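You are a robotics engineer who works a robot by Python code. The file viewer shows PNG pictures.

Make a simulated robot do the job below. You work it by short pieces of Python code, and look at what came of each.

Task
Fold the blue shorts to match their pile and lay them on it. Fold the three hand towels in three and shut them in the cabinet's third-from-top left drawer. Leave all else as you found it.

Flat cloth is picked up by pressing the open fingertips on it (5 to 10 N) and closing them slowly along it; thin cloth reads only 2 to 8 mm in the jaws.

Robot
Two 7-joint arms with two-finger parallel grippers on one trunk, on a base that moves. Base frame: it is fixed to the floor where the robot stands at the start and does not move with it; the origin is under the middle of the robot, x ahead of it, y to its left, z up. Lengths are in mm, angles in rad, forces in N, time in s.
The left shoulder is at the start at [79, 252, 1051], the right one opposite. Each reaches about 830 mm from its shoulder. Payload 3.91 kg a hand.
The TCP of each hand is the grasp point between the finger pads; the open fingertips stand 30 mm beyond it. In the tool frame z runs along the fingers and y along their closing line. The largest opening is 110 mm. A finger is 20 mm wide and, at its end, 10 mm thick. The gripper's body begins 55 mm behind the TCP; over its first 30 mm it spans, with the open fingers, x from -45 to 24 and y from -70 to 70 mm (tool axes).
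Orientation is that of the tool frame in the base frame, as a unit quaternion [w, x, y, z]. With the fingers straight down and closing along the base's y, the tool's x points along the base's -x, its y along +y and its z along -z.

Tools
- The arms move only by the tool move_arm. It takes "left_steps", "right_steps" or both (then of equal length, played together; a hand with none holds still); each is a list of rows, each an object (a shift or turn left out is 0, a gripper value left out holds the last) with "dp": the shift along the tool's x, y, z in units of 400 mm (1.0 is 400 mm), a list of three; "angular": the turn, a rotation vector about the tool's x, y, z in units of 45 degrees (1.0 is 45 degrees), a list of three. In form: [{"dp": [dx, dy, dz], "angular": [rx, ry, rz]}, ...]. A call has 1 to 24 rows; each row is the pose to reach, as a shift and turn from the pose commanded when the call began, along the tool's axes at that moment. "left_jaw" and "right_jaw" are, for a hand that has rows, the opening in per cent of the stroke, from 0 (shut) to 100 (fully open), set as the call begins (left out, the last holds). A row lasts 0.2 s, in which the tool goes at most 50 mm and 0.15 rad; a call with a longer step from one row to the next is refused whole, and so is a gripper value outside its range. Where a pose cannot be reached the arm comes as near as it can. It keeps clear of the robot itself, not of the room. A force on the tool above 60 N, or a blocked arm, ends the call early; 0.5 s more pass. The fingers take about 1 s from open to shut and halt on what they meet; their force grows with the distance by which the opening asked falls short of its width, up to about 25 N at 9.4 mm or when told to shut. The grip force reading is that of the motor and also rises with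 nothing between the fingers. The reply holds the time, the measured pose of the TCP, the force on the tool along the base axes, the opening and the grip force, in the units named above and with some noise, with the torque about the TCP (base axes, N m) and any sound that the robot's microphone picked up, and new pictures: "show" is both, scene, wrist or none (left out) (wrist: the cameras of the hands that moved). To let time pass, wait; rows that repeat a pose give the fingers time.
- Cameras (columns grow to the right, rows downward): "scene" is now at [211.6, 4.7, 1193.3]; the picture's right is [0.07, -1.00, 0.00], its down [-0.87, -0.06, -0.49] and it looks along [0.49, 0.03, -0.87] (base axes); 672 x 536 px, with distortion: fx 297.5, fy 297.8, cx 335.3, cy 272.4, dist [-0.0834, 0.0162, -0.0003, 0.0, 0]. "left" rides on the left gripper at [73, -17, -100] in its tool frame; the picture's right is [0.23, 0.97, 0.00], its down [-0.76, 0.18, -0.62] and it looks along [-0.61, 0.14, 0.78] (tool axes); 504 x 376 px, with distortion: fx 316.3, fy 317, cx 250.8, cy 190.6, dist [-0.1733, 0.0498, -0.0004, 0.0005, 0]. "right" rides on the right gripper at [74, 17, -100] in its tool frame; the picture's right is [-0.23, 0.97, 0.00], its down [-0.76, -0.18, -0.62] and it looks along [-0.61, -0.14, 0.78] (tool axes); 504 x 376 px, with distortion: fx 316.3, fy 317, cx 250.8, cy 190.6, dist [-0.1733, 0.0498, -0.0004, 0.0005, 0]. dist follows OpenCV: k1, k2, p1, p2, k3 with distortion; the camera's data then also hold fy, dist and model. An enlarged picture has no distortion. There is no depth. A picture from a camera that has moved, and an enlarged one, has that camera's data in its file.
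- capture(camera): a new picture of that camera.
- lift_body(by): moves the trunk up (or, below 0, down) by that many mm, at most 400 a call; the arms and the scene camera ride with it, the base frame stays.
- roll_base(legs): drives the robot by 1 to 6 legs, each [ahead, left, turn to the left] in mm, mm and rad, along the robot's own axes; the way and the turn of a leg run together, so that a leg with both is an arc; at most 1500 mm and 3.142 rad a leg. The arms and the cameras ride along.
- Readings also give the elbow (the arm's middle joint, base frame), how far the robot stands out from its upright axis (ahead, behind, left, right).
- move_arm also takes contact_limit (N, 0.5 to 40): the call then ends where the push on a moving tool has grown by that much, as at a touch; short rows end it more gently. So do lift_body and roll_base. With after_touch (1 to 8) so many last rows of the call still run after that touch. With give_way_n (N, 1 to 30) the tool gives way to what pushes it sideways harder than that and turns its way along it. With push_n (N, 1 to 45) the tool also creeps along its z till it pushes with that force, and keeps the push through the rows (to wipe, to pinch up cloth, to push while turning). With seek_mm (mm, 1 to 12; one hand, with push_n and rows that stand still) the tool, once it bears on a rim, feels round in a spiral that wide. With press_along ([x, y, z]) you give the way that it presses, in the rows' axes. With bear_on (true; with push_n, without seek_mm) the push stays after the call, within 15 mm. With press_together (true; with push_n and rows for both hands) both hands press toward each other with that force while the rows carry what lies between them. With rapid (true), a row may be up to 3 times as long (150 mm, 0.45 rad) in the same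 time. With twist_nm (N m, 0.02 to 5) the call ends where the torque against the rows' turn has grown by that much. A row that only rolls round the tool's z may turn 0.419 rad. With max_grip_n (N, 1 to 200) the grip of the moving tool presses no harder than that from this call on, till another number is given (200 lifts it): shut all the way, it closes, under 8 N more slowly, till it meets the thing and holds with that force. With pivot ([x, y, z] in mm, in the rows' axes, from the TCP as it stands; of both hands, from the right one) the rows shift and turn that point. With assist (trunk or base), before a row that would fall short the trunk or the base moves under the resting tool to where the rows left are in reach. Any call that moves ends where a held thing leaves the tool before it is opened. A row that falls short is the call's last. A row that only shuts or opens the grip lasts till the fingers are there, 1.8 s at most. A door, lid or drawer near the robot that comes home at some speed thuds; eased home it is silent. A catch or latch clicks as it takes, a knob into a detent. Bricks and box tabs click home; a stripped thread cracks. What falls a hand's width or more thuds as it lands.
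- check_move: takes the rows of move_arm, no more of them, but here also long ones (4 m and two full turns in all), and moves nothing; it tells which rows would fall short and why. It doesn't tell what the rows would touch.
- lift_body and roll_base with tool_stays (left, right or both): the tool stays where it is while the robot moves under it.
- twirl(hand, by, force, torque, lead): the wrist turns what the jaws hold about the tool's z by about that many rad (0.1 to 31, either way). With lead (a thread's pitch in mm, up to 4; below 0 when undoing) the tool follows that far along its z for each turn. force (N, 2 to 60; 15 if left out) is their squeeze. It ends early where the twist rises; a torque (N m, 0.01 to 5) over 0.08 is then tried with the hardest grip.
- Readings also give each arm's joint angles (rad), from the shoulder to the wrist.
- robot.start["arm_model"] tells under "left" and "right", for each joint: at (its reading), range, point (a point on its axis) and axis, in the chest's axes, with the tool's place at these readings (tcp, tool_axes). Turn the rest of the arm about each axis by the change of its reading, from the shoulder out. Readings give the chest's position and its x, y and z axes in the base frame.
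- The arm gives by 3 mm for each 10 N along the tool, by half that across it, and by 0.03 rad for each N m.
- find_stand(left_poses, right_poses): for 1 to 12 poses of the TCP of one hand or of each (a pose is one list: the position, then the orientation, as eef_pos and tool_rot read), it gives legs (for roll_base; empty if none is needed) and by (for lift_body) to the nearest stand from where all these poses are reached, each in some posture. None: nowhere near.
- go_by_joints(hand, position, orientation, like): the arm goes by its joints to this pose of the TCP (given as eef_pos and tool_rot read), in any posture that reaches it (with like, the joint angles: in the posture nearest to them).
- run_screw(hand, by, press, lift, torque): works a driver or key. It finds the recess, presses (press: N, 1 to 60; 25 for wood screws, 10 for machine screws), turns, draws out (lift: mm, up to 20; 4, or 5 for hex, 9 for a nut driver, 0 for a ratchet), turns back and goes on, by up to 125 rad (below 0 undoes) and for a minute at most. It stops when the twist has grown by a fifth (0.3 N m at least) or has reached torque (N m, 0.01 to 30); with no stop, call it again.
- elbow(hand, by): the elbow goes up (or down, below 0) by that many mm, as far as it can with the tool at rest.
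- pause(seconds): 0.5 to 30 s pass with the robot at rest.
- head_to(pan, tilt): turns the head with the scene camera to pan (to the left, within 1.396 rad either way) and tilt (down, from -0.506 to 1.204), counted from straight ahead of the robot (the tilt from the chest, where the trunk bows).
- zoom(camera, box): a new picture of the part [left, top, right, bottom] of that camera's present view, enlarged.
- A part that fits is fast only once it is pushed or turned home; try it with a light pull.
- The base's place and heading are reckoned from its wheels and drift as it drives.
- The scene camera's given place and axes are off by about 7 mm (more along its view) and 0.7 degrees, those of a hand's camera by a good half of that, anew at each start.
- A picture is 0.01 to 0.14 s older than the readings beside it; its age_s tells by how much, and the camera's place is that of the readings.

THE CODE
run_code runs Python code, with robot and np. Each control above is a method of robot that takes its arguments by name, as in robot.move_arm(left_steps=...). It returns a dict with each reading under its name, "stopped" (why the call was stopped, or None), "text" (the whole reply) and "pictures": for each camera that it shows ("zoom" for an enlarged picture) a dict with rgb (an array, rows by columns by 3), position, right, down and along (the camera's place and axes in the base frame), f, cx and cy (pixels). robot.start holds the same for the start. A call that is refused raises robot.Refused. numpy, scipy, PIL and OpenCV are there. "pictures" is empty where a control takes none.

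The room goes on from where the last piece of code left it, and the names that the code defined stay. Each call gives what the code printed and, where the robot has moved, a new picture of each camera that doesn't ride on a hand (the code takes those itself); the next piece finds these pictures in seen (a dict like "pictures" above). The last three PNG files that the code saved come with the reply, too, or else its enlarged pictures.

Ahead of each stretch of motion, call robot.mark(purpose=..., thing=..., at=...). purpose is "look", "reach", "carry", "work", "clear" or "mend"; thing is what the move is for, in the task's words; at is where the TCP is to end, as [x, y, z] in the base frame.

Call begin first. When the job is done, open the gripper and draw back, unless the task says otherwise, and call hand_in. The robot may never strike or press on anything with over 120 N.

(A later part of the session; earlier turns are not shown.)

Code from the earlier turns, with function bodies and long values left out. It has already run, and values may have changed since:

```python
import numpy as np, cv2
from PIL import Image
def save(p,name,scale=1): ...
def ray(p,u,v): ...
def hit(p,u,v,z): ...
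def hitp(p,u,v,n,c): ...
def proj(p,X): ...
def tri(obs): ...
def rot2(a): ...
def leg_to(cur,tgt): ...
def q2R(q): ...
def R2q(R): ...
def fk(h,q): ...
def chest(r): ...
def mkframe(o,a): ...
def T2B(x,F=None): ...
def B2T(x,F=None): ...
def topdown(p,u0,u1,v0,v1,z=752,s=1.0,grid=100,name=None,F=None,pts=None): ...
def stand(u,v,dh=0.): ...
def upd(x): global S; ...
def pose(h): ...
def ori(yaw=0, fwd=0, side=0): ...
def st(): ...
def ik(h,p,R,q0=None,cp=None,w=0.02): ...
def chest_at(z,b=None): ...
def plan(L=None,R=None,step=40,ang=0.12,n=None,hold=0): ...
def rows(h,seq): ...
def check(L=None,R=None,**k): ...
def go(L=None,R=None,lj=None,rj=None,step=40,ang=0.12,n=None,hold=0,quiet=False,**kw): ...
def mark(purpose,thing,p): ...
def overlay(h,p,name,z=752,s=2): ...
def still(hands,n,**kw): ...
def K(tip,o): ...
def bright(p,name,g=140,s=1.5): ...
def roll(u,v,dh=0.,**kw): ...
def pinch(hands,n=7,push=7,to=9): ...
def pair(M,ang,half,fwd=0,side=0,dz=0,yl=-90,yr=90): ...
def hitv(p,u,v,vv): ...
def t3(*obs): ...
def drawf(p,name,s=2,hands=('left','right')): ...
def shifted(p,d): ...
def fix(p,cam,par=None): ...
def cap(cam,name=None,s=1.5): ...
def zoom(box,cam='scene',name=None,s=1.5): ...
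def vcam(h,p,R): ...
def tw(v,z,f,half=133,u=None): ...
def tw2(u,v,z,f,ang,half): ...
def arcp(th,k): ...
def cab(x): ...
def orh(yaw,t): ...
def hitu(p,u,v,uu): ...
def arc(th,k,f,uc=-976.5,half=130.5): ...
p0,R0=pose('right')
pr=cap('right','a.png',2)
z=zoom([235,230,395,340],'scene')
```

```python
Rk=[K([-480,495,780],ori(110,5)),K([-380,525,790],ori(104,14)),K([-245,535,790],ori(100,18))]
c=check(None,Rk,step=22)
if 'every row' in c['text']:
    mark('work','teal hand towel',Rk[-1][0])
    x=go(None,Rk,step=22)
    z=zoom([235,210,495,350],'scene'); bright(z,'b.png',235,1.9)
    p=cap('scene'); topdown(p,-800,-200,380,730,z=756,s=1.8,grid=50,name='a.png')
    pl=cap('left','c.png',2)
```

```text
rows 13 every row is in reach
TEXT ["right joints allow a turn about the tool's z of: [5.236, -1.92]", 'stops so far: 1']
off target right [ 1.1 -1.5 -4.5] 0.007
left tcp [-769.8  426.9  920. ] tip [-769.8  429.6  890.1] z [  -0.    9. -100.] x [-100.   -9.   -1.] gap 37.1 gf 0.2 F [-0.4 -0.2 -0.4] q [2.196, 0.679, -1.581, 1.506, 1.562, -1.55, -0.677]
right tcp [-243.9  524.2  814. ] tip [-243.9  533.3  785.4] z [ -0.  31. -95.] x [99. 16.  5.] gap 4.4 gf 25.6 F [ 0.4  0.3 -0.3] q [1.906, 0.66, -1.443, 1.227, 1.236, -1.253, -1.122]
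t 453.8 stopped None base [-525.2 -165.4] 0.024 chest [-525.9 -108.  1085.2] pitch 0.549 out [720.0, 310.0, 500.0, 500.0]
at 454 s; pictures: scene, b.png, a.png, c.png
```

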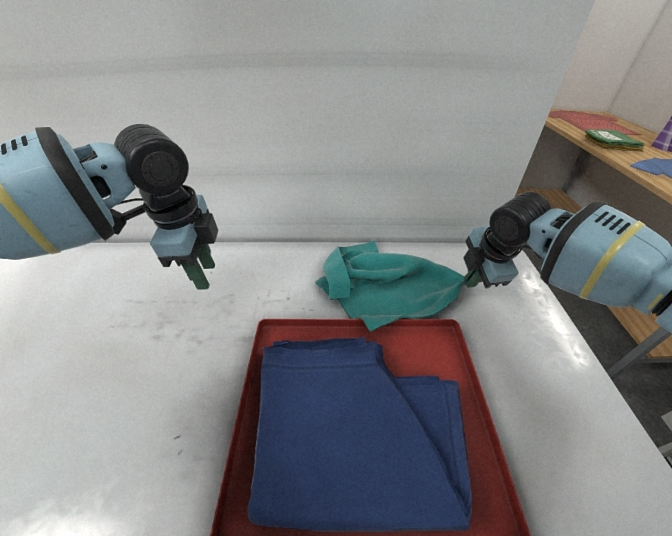

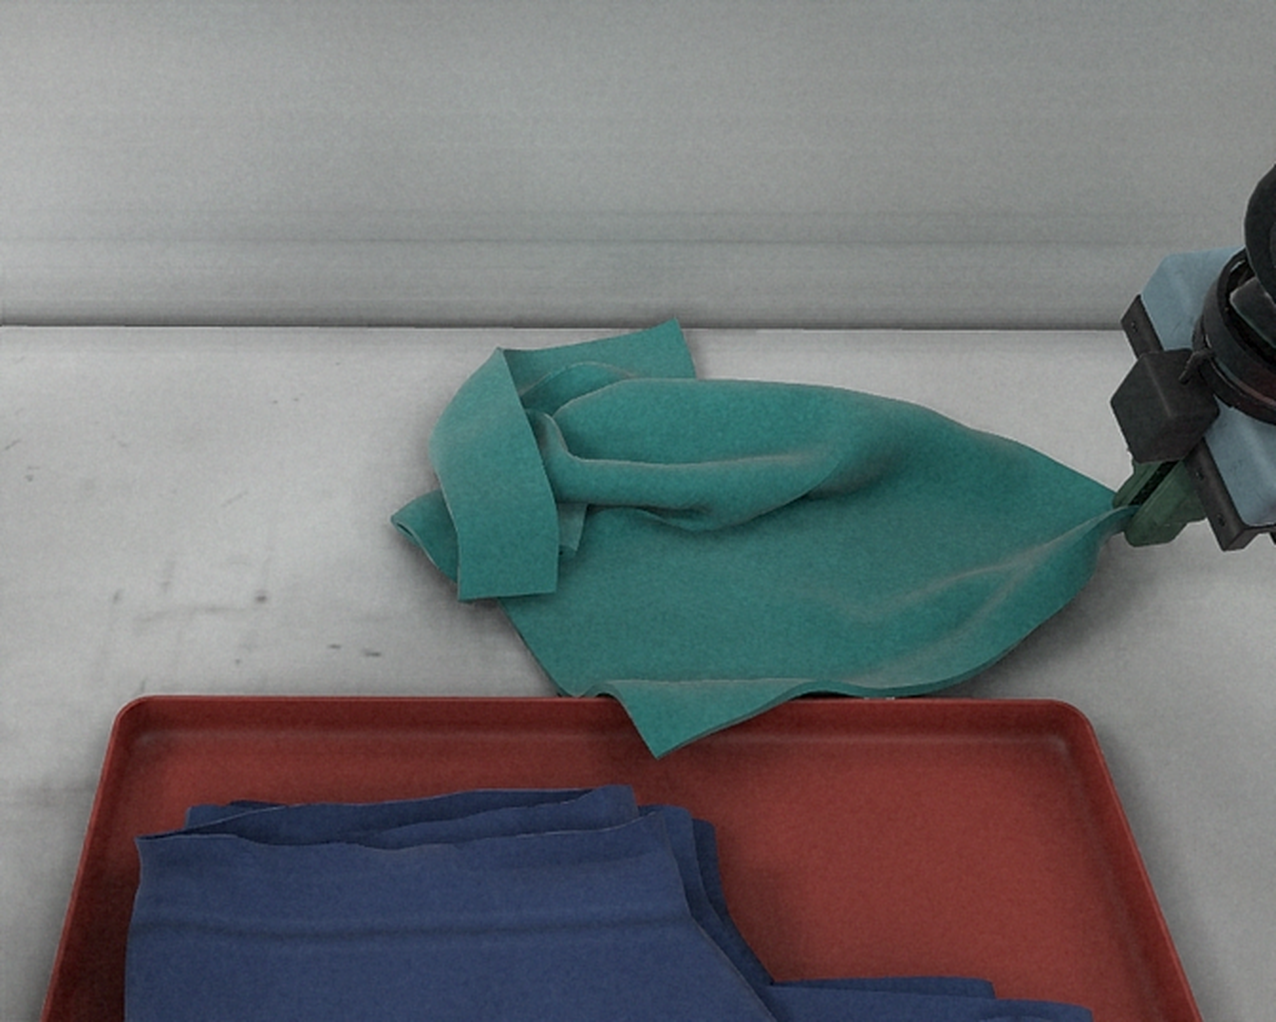

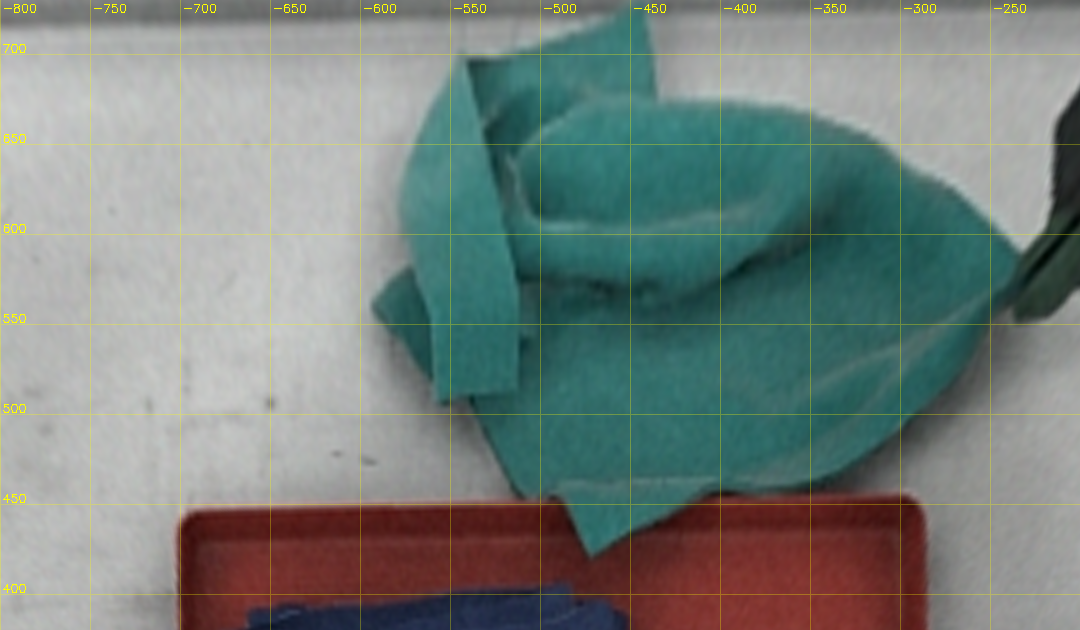

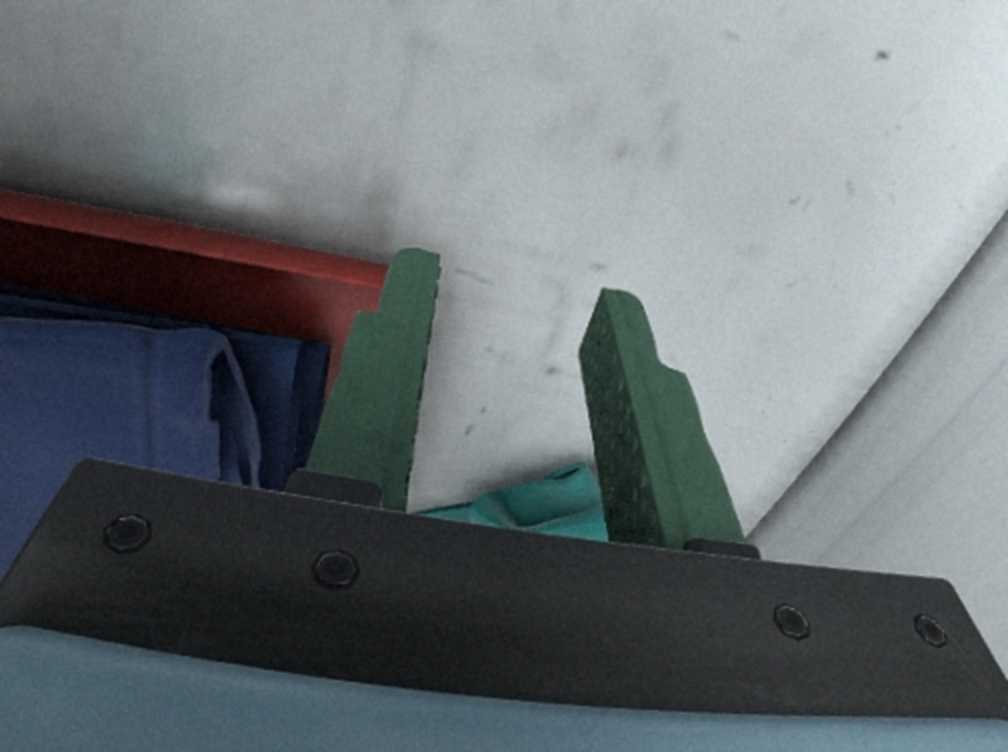

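```python
L1=[K([-600,470,860],ori(-80,10)),K([-474,490,815],ori(-75,12)),K([-474,491,772],ori(-75,12))]
L2=[K([-470,578,763],ori(-75,22))]
c=check(L1+L2,None,step=30)
if 'every row' in c['text']:
    mark('work','teal hand towel',L2[-1][0])
    x=go(L1,None,step=28)
    pl=cap('left'); overlay('left',pl,'a.png',756,2)
```

```text
rows 15 left hand would fall short: row 14, 15 (row 14: the arm would meet the robot's body; short by 21.0 mm and 0.052 rad; no clear posture reaches the last pose from here; it does with the base 100.0 mm ahead and 0.0 to the left; with assist the robot looks for a place from which the rows are in reach)
at 454 s; pictures: scene
```

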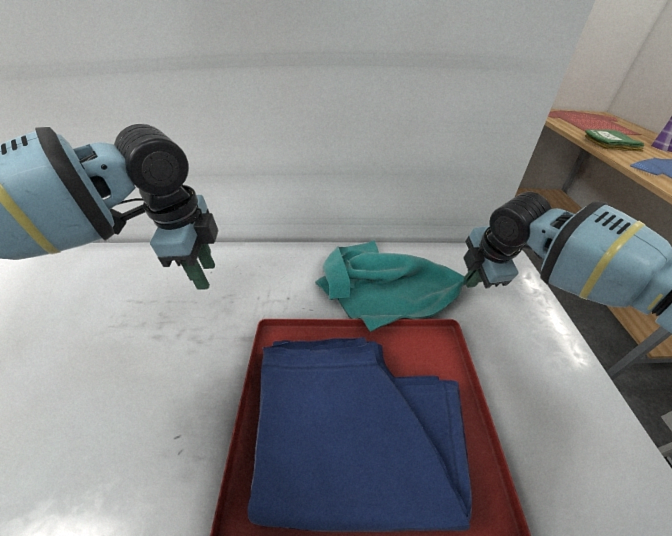

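```python
for f,s,v in [(22,15,578),(22,25,578),(30,15,578),(25,20,570)]:
    L=[K([-600,470,860],ori(-80,10,s/2)),K([-474,490,815],ori(-80,12,s)),K([-474,491,768],ori(-80,12,s)),K([-470,v,765],ori(-80,f,s))]
    print(f,s,v,end=' '); c=check(L,None,step=30)
for u,v,s in [(-455,497,0),(-455,485,0),(-480,490,0),(-455,497,8)]:
    L=[K([-600,470,860],ori(-80,10)),K([u,v,800],ori(-62,2,s-1)),K([u,v,752],ori(-62,2,s-1))]
    print(u,v,s,end=' '); c=check(L,None,step=30)
```

```text
22 15 578 rows 15 left hand would fall short: row 15 (row 15: the arm is stretched; short by 19.0 mm and 0.035 rad; the last pose is in reach with the trunk moved by -100.0 mm; with assist the robot looks for a place from which the rows are in reach)
22 25 578 rows 15 left hand would fall short: row 15 (row 15: the arm is stretched; short by 4.0 mm and 0.0 rad; the last pose is in reach with the trunk moved by -50.0 mm; with assist the robot looks for a place from which the rows are in reach)
30 15 578 rows 15 every row is in reach
25 20 570 rows 15 every row is in reach
-455 497 0 rows 13 left hand would fall short: row 10, 11, 12, 13 (row 10: the arm would meet the robot's body; short by 27.0 mm and 0.052 rad; no clear posture reaches the last pose from here; it does with the base 100.0 mm ahead and 0.0 to the left; it does with the tool turned by [0.471, -0.244, -0.017] rad about the base axes; with assist the robot looks for a place from which the rows are in reach)
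-455 485 0 rows 13 left hand would fall short: row 10, 11, 12, 13 (row 10: the arm would meet the robot's body; short by 18.0 mm and 0.035 rad; no clear posture reaches the last pose from here; it does with the base 100.0 mm ahead and 0.0 to the left; it does with the tool turned by [0.471, -0.244, -0.017] rad about the base axes; with assist the robot looks for a place from which the rows are in reach)
-480 490 0 rows 13 left hand would fall short: row 10, 11, 12, 13 (row 10: the arm would meet the robot's body; short by 5.0 mm and 0.017 rad; no clear posture reaches the last pose from here; it does with the base 100.0 mm ahead and 0.0 to the left; it does with the tool turned by [0.471, -0.244, -0.017] rad about the base axes; with assist the robot looks for a place from which the rows are in reach)
-455 497 8 rows 13 left hand would fall short: row 10, 11, 12, 13 (row 10: the arm would meet the robot's body; short by 13.0 mm and 0.035 rad; no clear posture reaches the last pose from here; it does with the base 100.0 mm ahead and 0.0 to the left; it does with the tool turned by [0.454, -0.244, 0.052] rad about the base axes; with assist the robot looks for a place from which the rows are in reach)
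at 454 s; pictures: scene
```

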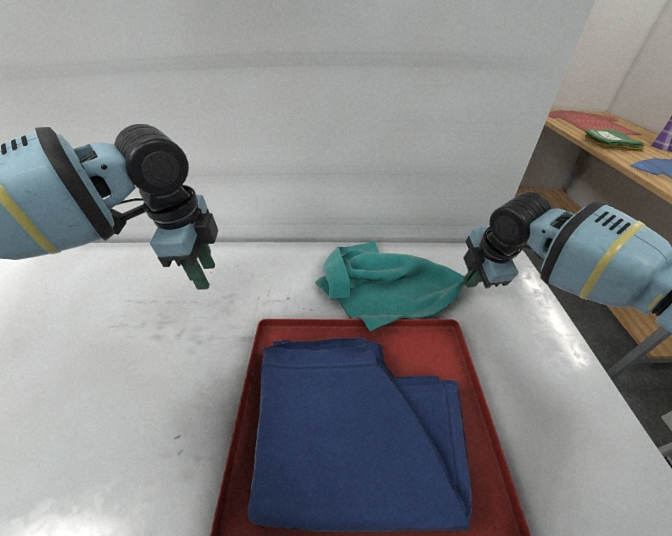

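```python
for u,v,s in [(-471,432,0),(-490,432,0),(-490,460,0),(-505,470,0),(-460,420,0)]:
    L=[K([-600,450,860],ori(-80,10)),K([u,v,800],ori(-62,2,s-1)),K([u,v,752],ori(-62,2,s-1))]
    print(u,v,s,end=' '); c=check(L,None,step=30)
p=cap('scene'); topdown(p,-400,100,-50,750,z=752,s=1.1,grid=50,name='a.png');
```

```text
-471 432 0 rows 13 every row is in reach
-490 432 0 rows 12 every row is in reach
-490 460 0 rows 12 every row is in reach
-505 470 0 rows 12 every row is in reach
-460 420 0 rows 13 every row is in reach
at 454 s; pictures: scene, a.png
```

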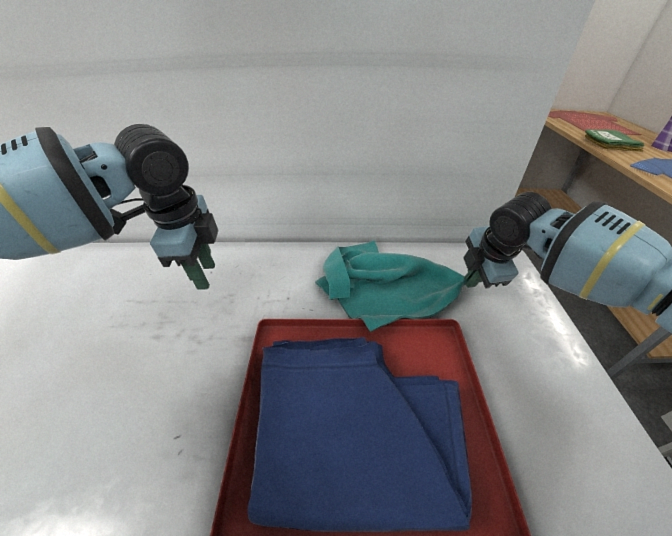

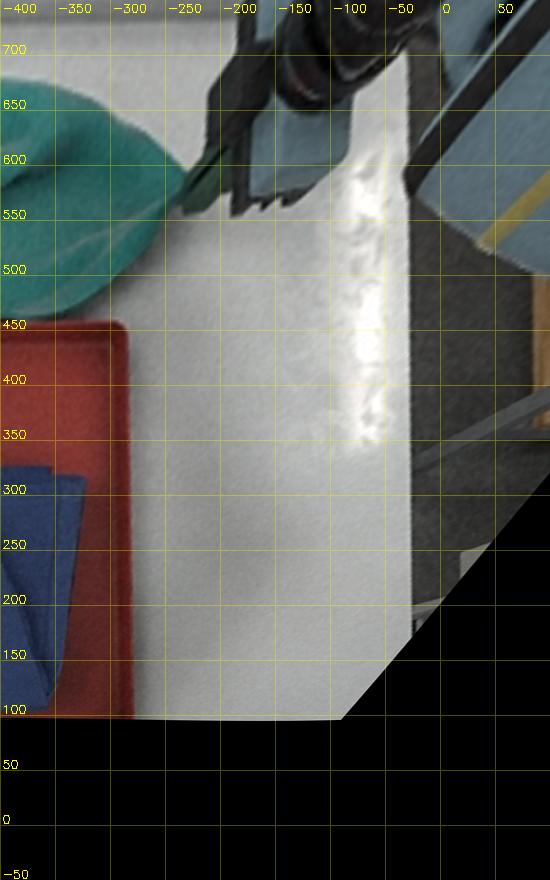

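```python
mark('work','teal hand towel',[-19,518,814])
x=roll(-302,-170,0.02); st()
z=zoom([235,210,495,370],'scene'); bright(z,'b.png',235,1.9)
p=cap('scene'); topdown(p,-500,50,300,730,z=756,s=1.8,grid=50,name='a.png');
```

```text
TEXT ['stops so far: 1']
left tcp [-541.8  423.7  919.9] tip [-541.8  426.3  890. ] z [   0.    9. -100.] x [-100.   -8.   -1.] gap 37.1 gf 0.0 F [-0.7 -0.  -0.6] q [2.196, 0.679, -1.581, 1.506, 1.562, -1.55, -0.677]
right tcp [-15.3 517.8 814.3] tip [-15.3 526.9 785.7] z [  0.  31. -95.] x [99. 15.  5.] gap 4.4 gf 24.8 F [0.5 0.3 0. ] q [1.906, 0.66, -1.443, 1.225, 1.236, -1.253, -1.122]
t 456.6 stopped None base [-297.4 -170.6] 0.021 chest [-300.9 -113.  1085. ] pitch 0.549 out [720.0, 310.0, 500.0, 500.0]
at 457 s; pictures: scene, b.png, a.png
```

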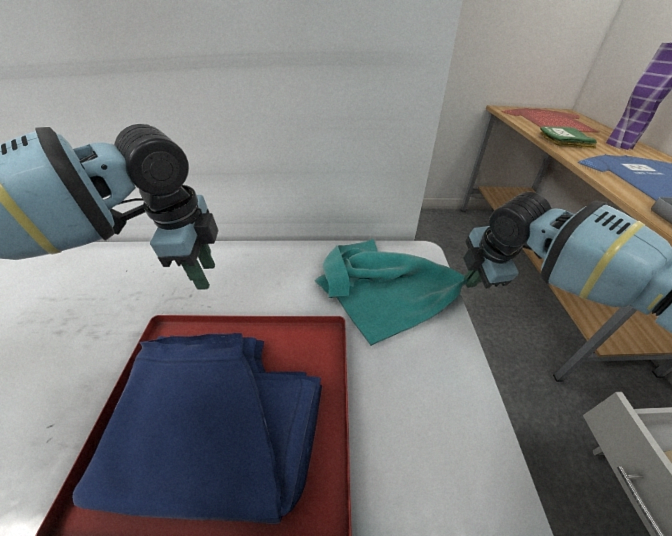

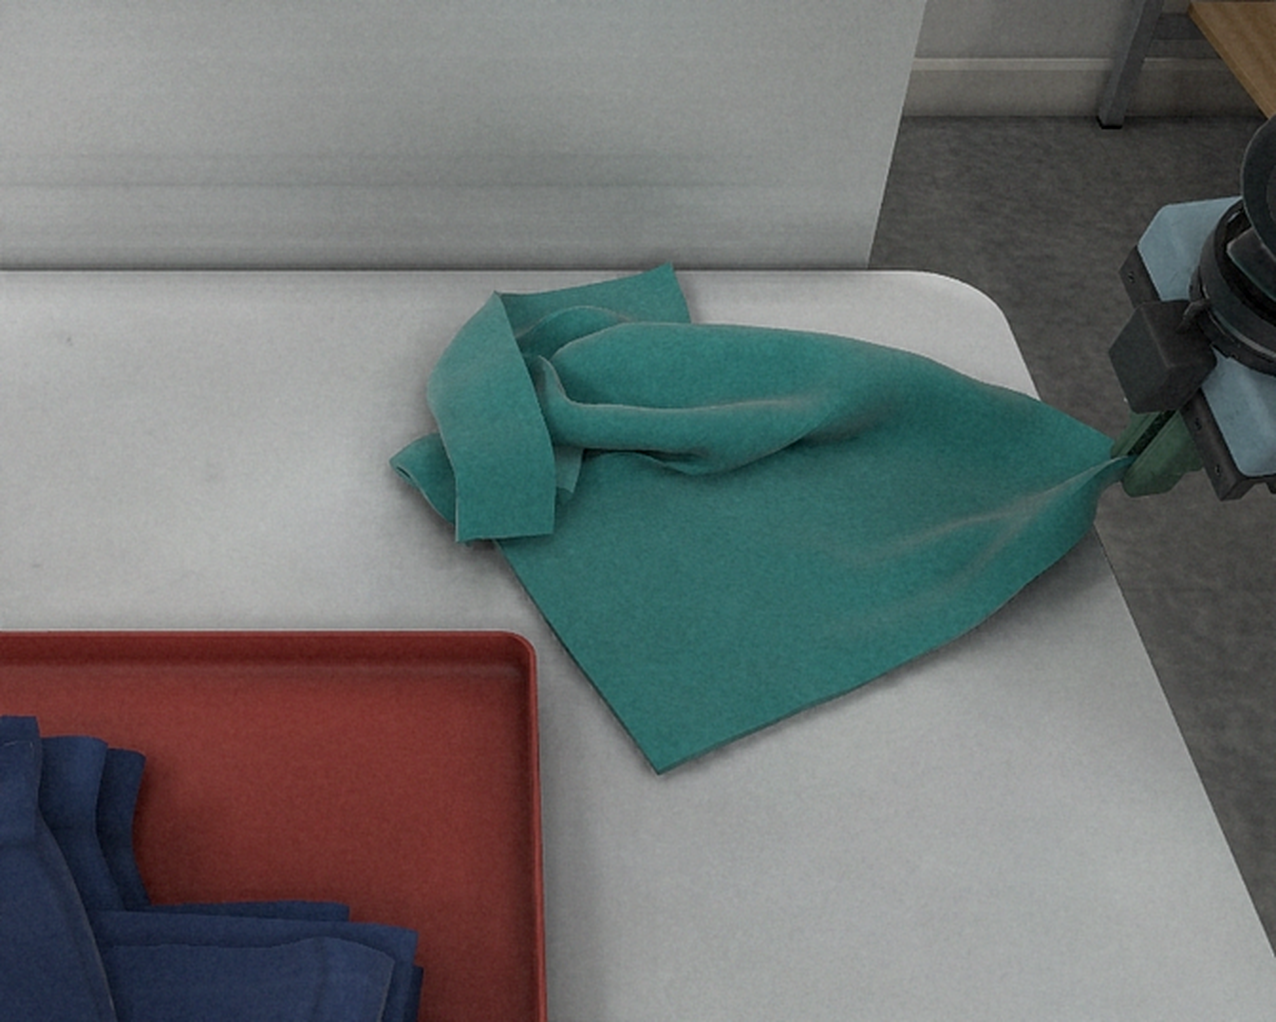

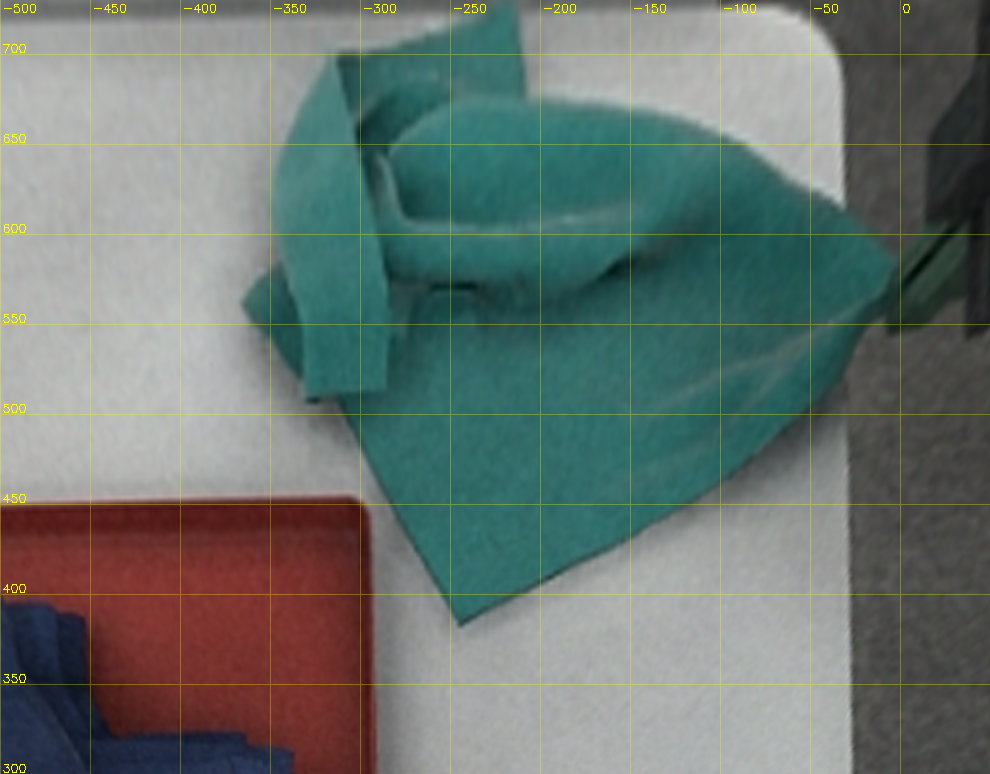

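```python
oD=orh(-63,-2.5)
Lk=[K([-330,405,865],ori(-70,3)),K([-233.2,400.7,797],oD)]
c=check(Lk+[K([-234,402,752],oD)],None,step=30)
if 'every row' in c['text']:
    mark('reach','teal hand towel',[-233,401,783])
    x=go(Lk,None,lj=34,step=30,hold=1)
    pl=cap('left'); overlay('left',pl,'a.png',755,2)
    topdown(pl,-310,-170,340,480,z=755,s=5,grid=10,name='b.png')
```

```text
rows 13 every row is in reach
TEXT ["left joints allow a turn about the tool's z of: [2.967, -2.967]", 'stops so far: 1']
left tcp [-231.4  399.1  826.8] tip [-232.   400.3  796.8] z [  -2.    4. -100.] x [-89. -45.   0.] gap 37.1 gf 0.1 F [-0.3 -0.1 -0.4] q [2.039, -0.124, -1.63, 0.988, 1.485, -1.485, 0.002]
right tcp [-14.6 517.8 814.2] tip [-14.6 527.  785.6] z [  0.  31. -95.] x [99. 15.  5.] gap 4.4 gf 24.9 F [ 0.7  0.3 -0.3] q [1.908, 0.66, -1.443, 1.229, 1.236, -1.255, -1.122]
t 459.5 stopped None base [-297.1 -170.5] 0.021 chest [-300.2 -112.5 1084.1] pitch 0.551 out [720.0, 310.0, 310.0, 500.0]
at 460 s; pictures: scene, a.png, b.png
```

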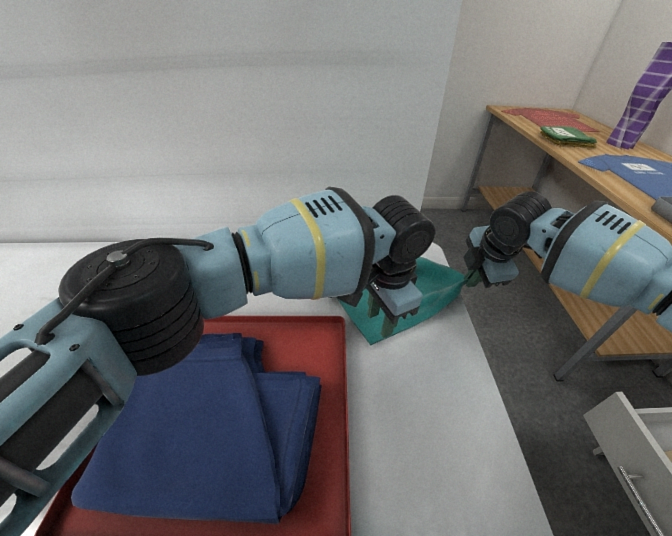

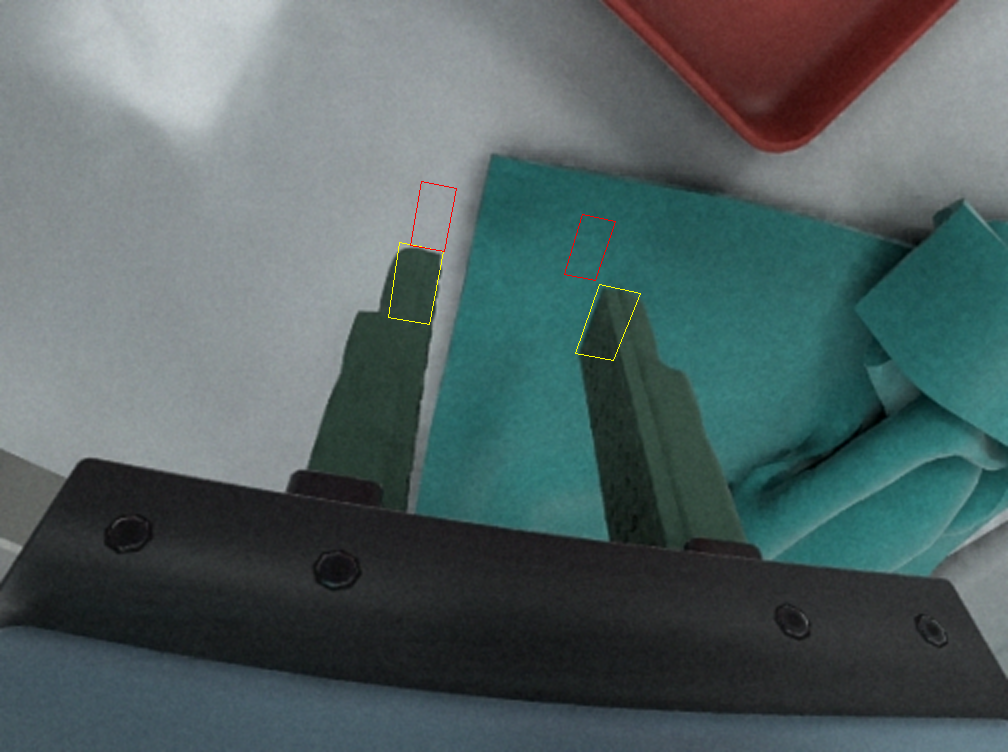

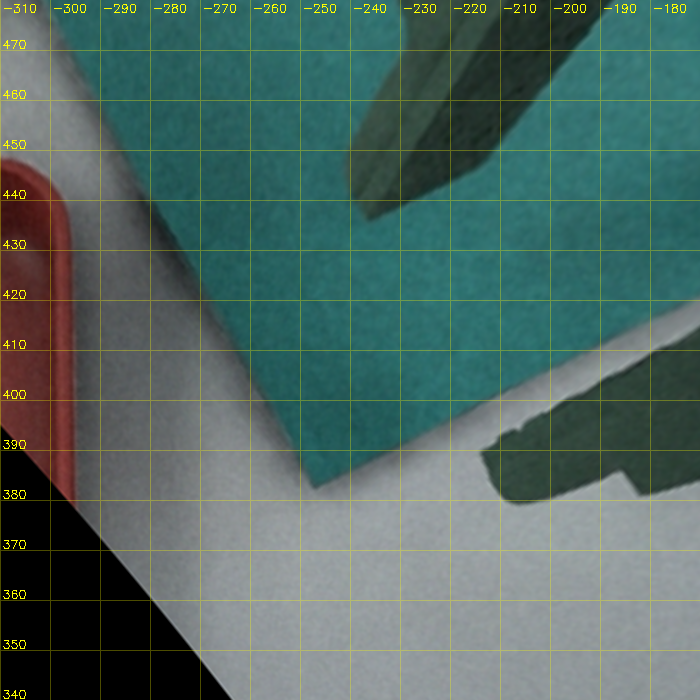

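```python
x=go([K([-236,402,761],oD)],None,step=18,quiet=True)
still(['left'],6,push_n=7)
pinch(['left'],n=3); st()
pl=cap('left','a.png',2)
Lk=[K([-240,408,800],ori(-66,5)),K([-275,440,950],ori(-75,25)),K([-350,460,1130],ori(-85,45)),K([-425,440,1300],ori(-90,60))]
Rk=[K([-22,527,815],ori(102,20)),K([-48,535,955],ori(102,32)),K([-108,500,1133],ori(96,47)),K([-170,445,1303],ori(90,60))]
c=check(Lk,Rk,step=30)
for a,b in zip(Lk,Rk): print(np.linalg.norm((a[0]+30*a[1][:,2])-(b[0]+30*b[1][:,2])))
print(np.linalg.norm((pose('left')[0]+30*pose('left')[1][:,2])-(pose('right')[0]+30*pose('right')[1][:,2])))
```

```text
TEXT ["left joints allow a turn about the tool's z of: [2.967, -2.967]", 'stops so far: 1']
TEXT ['stops so far: 1']
TEXT ['stops so far: 1']
slow [(9.9, 0.7)] 465.4
TEXT ['stops so far: 1']
full [(3.7, 24.4)] 466.6
left tcp [-235.7  402.4  782. ] tip [-236.3  403.6  752. ] z [  -2.    4. -100.] x [-89. -45.  -0.] gap 3.7 gf 24.4 F [-1.1  1.   8.1] q [1.97, -0.136, -1.681, 0.937, 1.456, -1.408, -0.024]
right tcp [-14.5 517.4 814.4] tip [-14.5 526.6 785.8] z [  0.  31. -95.] x [99. 15.  5.] gap 4.4 gf 25.1 F [ 0.4  0.3 -0.4] q [1.908, 0.66, -1.443, 1.227, 1.236, -1.255, -1.122]
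t 466.6 stopped None base [-297.  -170.5] 0.021 chest [-300.  -113.2 1084.6] pitch 0.549 out [720.0, 310.0, 310.0, 500.0]
rows 20 every row is in reach
248.81720197767677
246.12801547162402
245.30185486457293
255.0666579543473
255.88110730057323
at 467 s; pictures: scene, a.png
```

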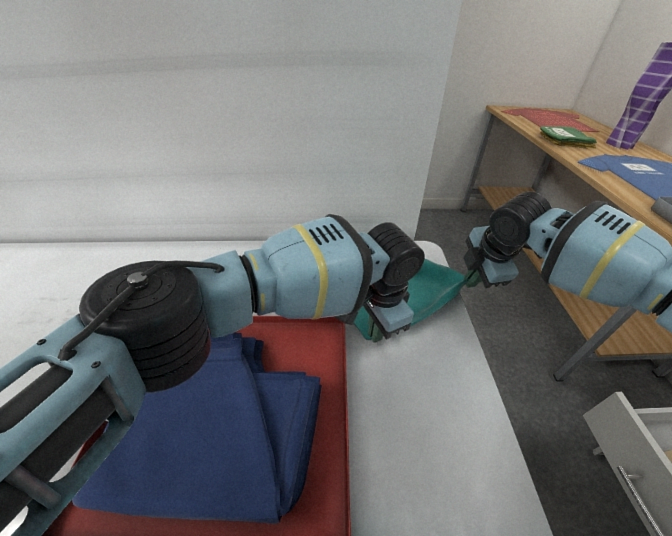

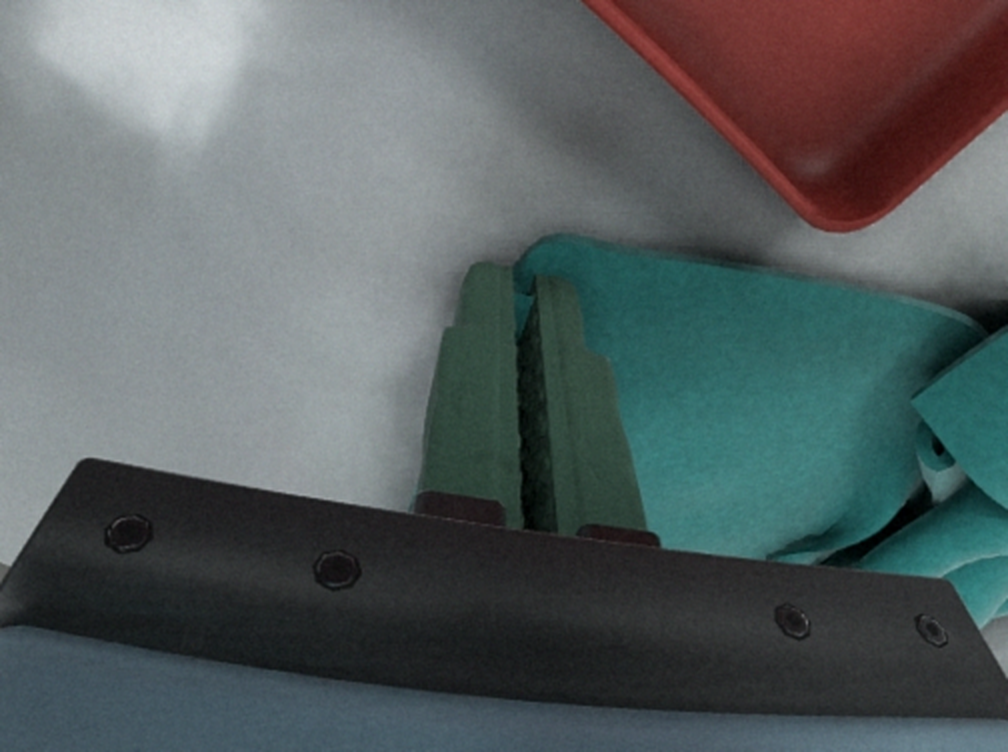

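```python
Lk=[K([-240,408,800],ori(-66,5)),K([-272,450,950],ori(-73,25)),K([-335,490,1130],ori(-84,47)),K([-390,480,1240],ori(-88,56)),K([-425,435,1335],ori(-90,62))]
Rk=[K([-22,527,815],ori(102,20)),K([-42,540,955],ori(104,32)),K([-88,522,1133],ori(96,49)),K([-138,490,1243],ori(92,57)),K([-170,440,1338],ori(90,62))]
c=check(Lk,Rk,step=30)
if 'every row' in c['text']:
    mark('carry','teal hand towel',Lk[-1][0])
    x=go(Lk,Rk,step=28)
    upd(robot.head_to(pan=0,tilt=0.5))
    p=cap('scene','a.png',1.5)
    pl=cap('left'); pr=cap('right'); Image.fromarray(np.hstack([pl['rgb'],pr['rgb']])).resize((1512,564),Image.LANCZOS).save('c.png')
```

```text
rows 21 every row is in reach
TEXT ["left joints allow a turn about the tool's z of: [2.443, -3.84]", "right joints allow a turn about the tool's z of: [3.84, -2.443]", 'stops so far: 1']
off target left [-0.2 -0.  -4.2] 0.005
left tcp [-425.2  408.5 1344.9] tip [-425.2  434.9 1330.7] z [ -0.  88. -47.] x [-100.   -0.    0.] gap 3.1 gf 24.6 F [-0.9 -0.1 -0.6] q [2.728, 0.415, -1.258, 1.485, 1.14, -1.625, -0.59]
right tcp [-171.   414.2 1351.3] tip [-171.2  440.8 1337.3] z [ -1.  88. -47.] x [100.   1.  -0.] gap 4.4 gf 24.8 F [ 0.5  0.6 -0.9] q [2.672, 0.428, -1.157, 1.484, 1.068, -1.691, -0.639]
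t 472.3 stopped None base [-297.  -170.5] 0.021 chest [-299.9 -112.7 1084.6] pitch 0.55 out [620.0, 310.0, 430.0, 440.0]
at 474 s; pictures: scene, a.png, c.png
```

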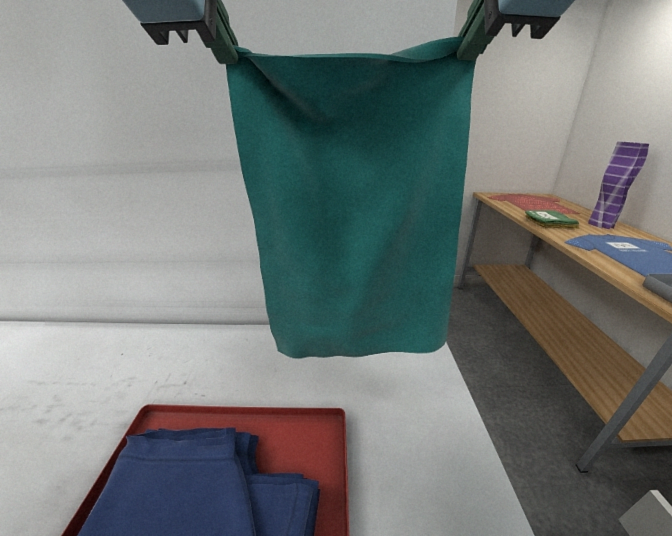

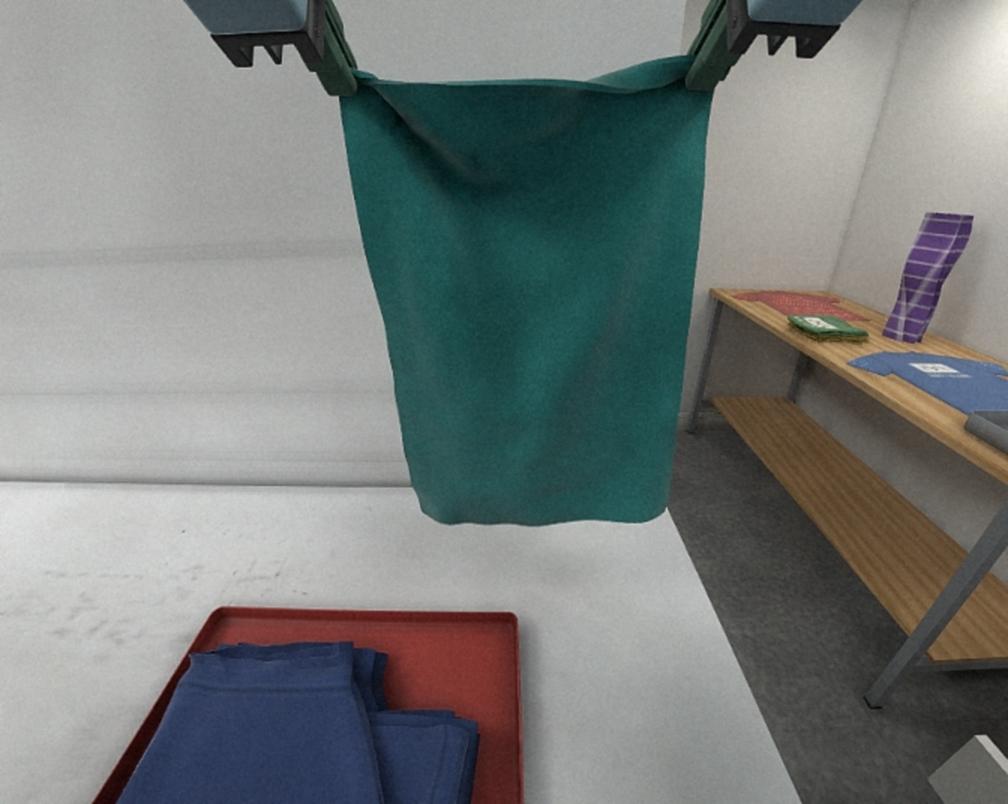

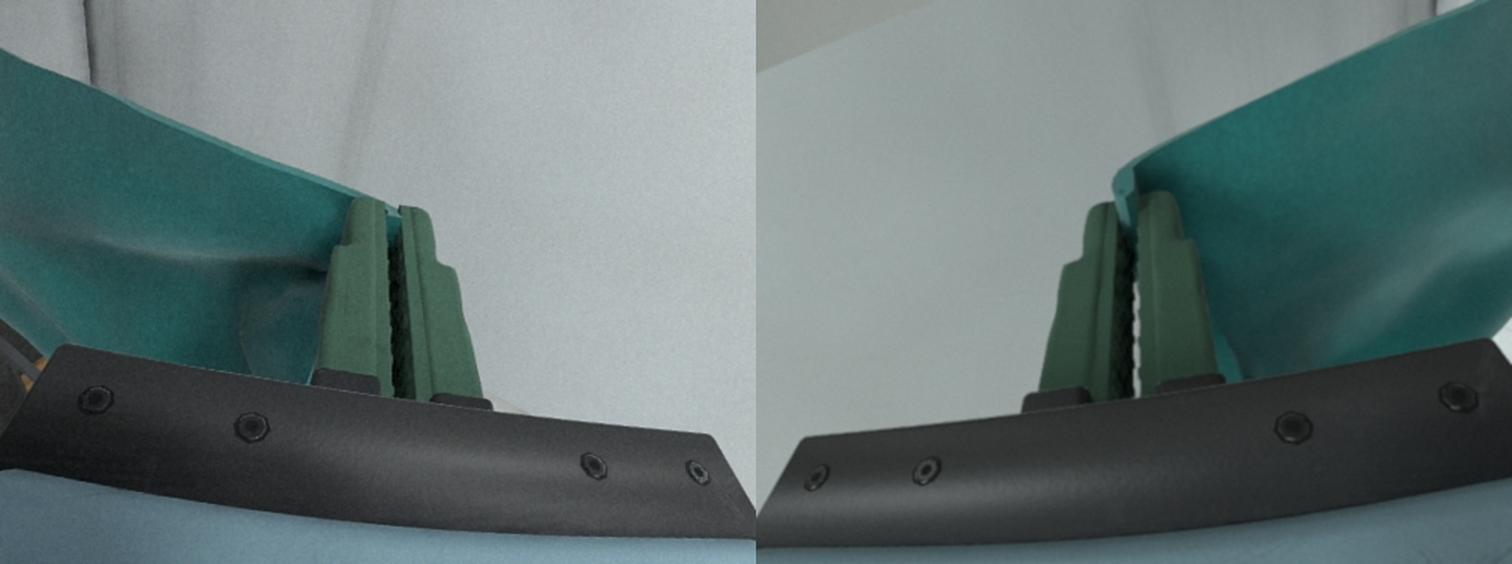

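```python
z=zoom([250,270,470,380],'scene'); bright(z,'a.png',200,1.7)
z2=zoom([215,20,335,120],'scene'); bright(z2,'b.png',150,1.5)
zl=zoom([190,100,330,200],'left'); bright(zl,'c.png',200,1.7)
```

```text
at 477 s; pictures: a.png, b.png, c.png
```

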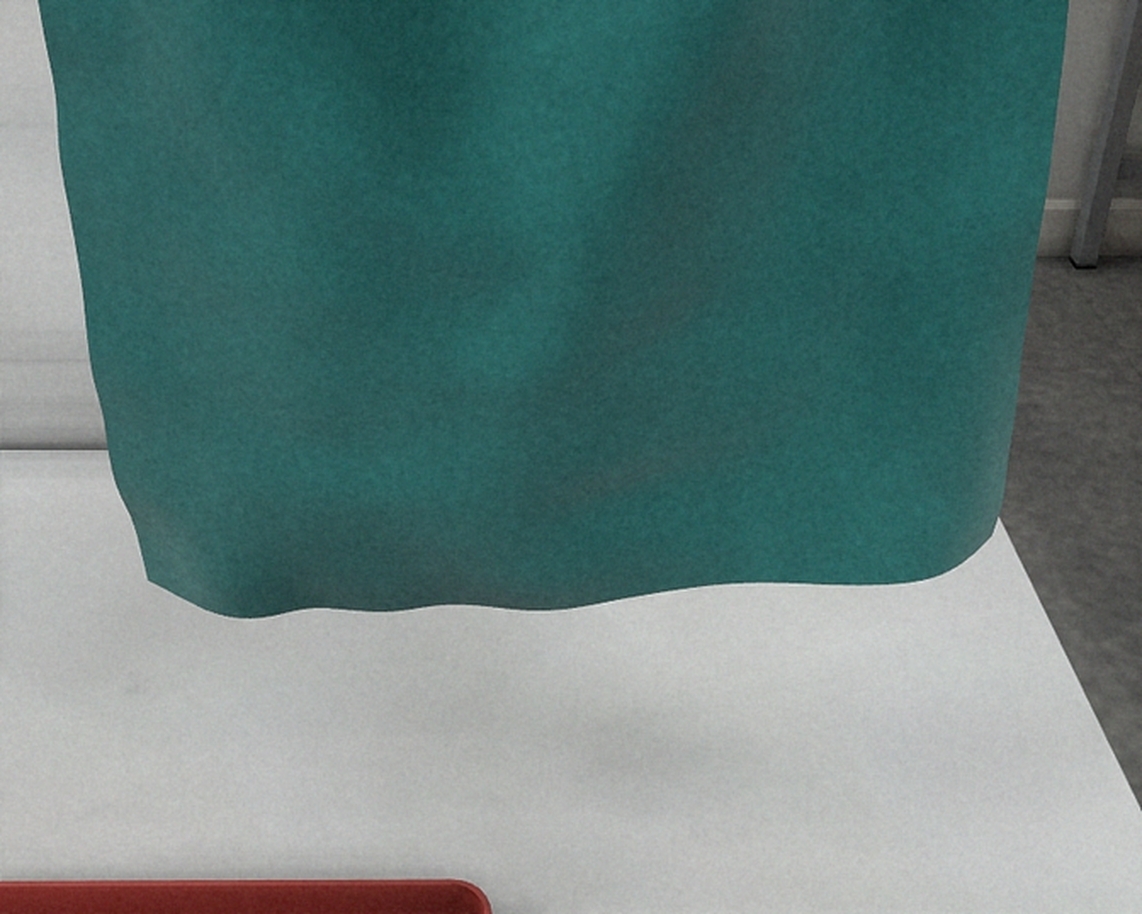

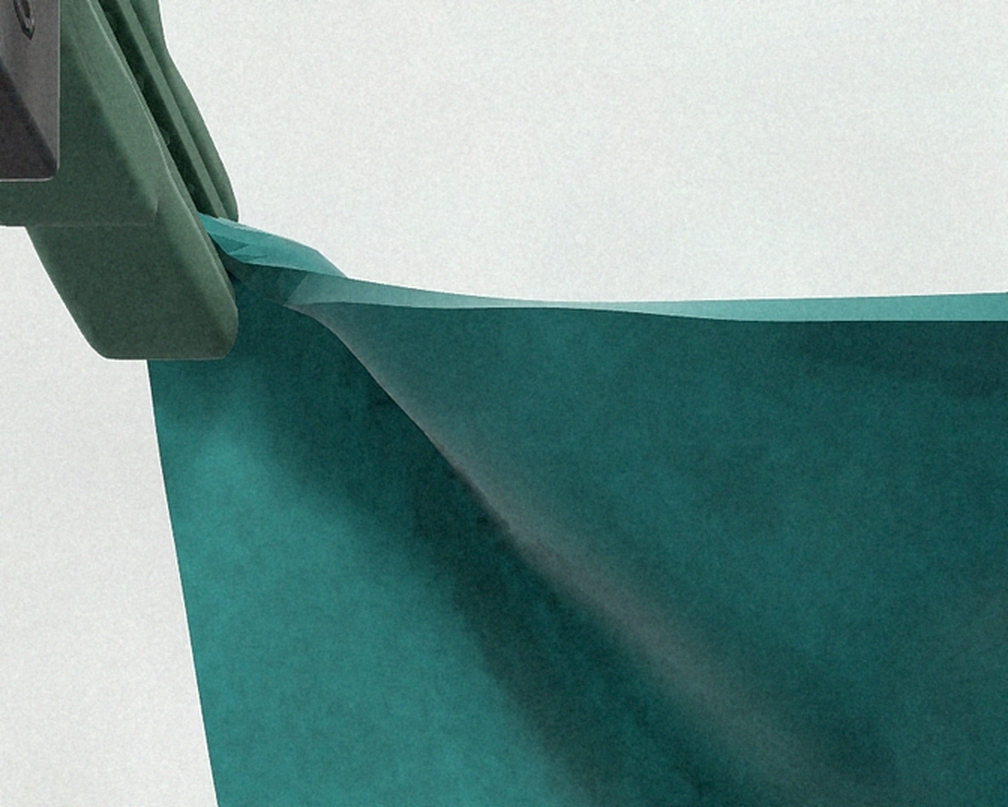

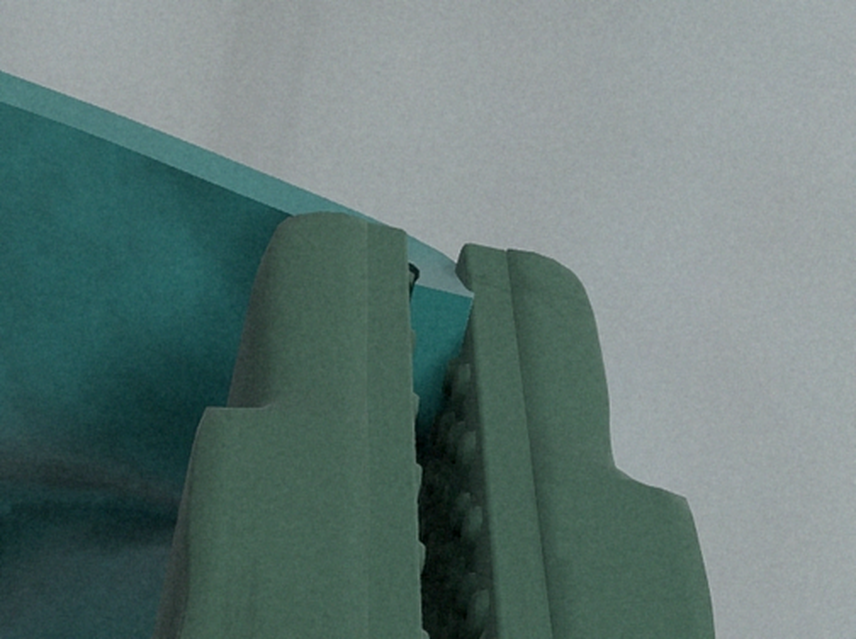

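```python
mark('carry','teal hand towel',[-1085,310,1345])
x=roll(-968,-272,0.01); st()
p=cap('scene','a.png',1.5)
for q in [(425,515),(545,524),(665,510)]:
    print([hitv(p,q[0]/1.5,q[1]/1.5,vv) for vv in (335,350,375)])
```

```text
TEXT ['stops so far: 1']
left tcp [-1083.4   299.3  1344.8] tip [-1083.4   325.7  1330.6] z [  0.  88. -47.] x [-100.    0.    0.] gap 3.1 gf 25.5 F [-0.5  0.  -0.4] q [2.728, 0.415, -1.258, 1.487, 1.14, -1.625, -0.59]
right tcp [-829.4  302.9 1351.8] tip [-829.2  329.4 1337.7] z [  1.  88. -47.] x [100.  -1.  -0.] gap 4.4 gf 24.3 F [ 0.5  0.8 -0.7] q [2.676, 0.424, -1.159, 1.478, 1.068, -1.698, -0.635]
t 483.2 stopped None base [-961.2 -280.6] 0.007 chest [-961.4 -222.4 1084.5] pitch 0.55 out [620.0, 310.0, 430.0, 440.0]
[array([-1057.3,   335. ,   929.7]), array([-1060.9,   350. ,   916.4]), array([-1067. ,   375. ,   894.4])]
[array([-922.5,  335. ,  918.2]), array([-920.9,  350. ,  904.5]), array([-918.1,  375. ,  881.7])]
[array([-789.6,  335. ,  938.6]), array([-782.8,  350. ,  925.7]), array([-771.4,  375. ,  904.2])]
at 483 s; pictures: scene, a.png
```

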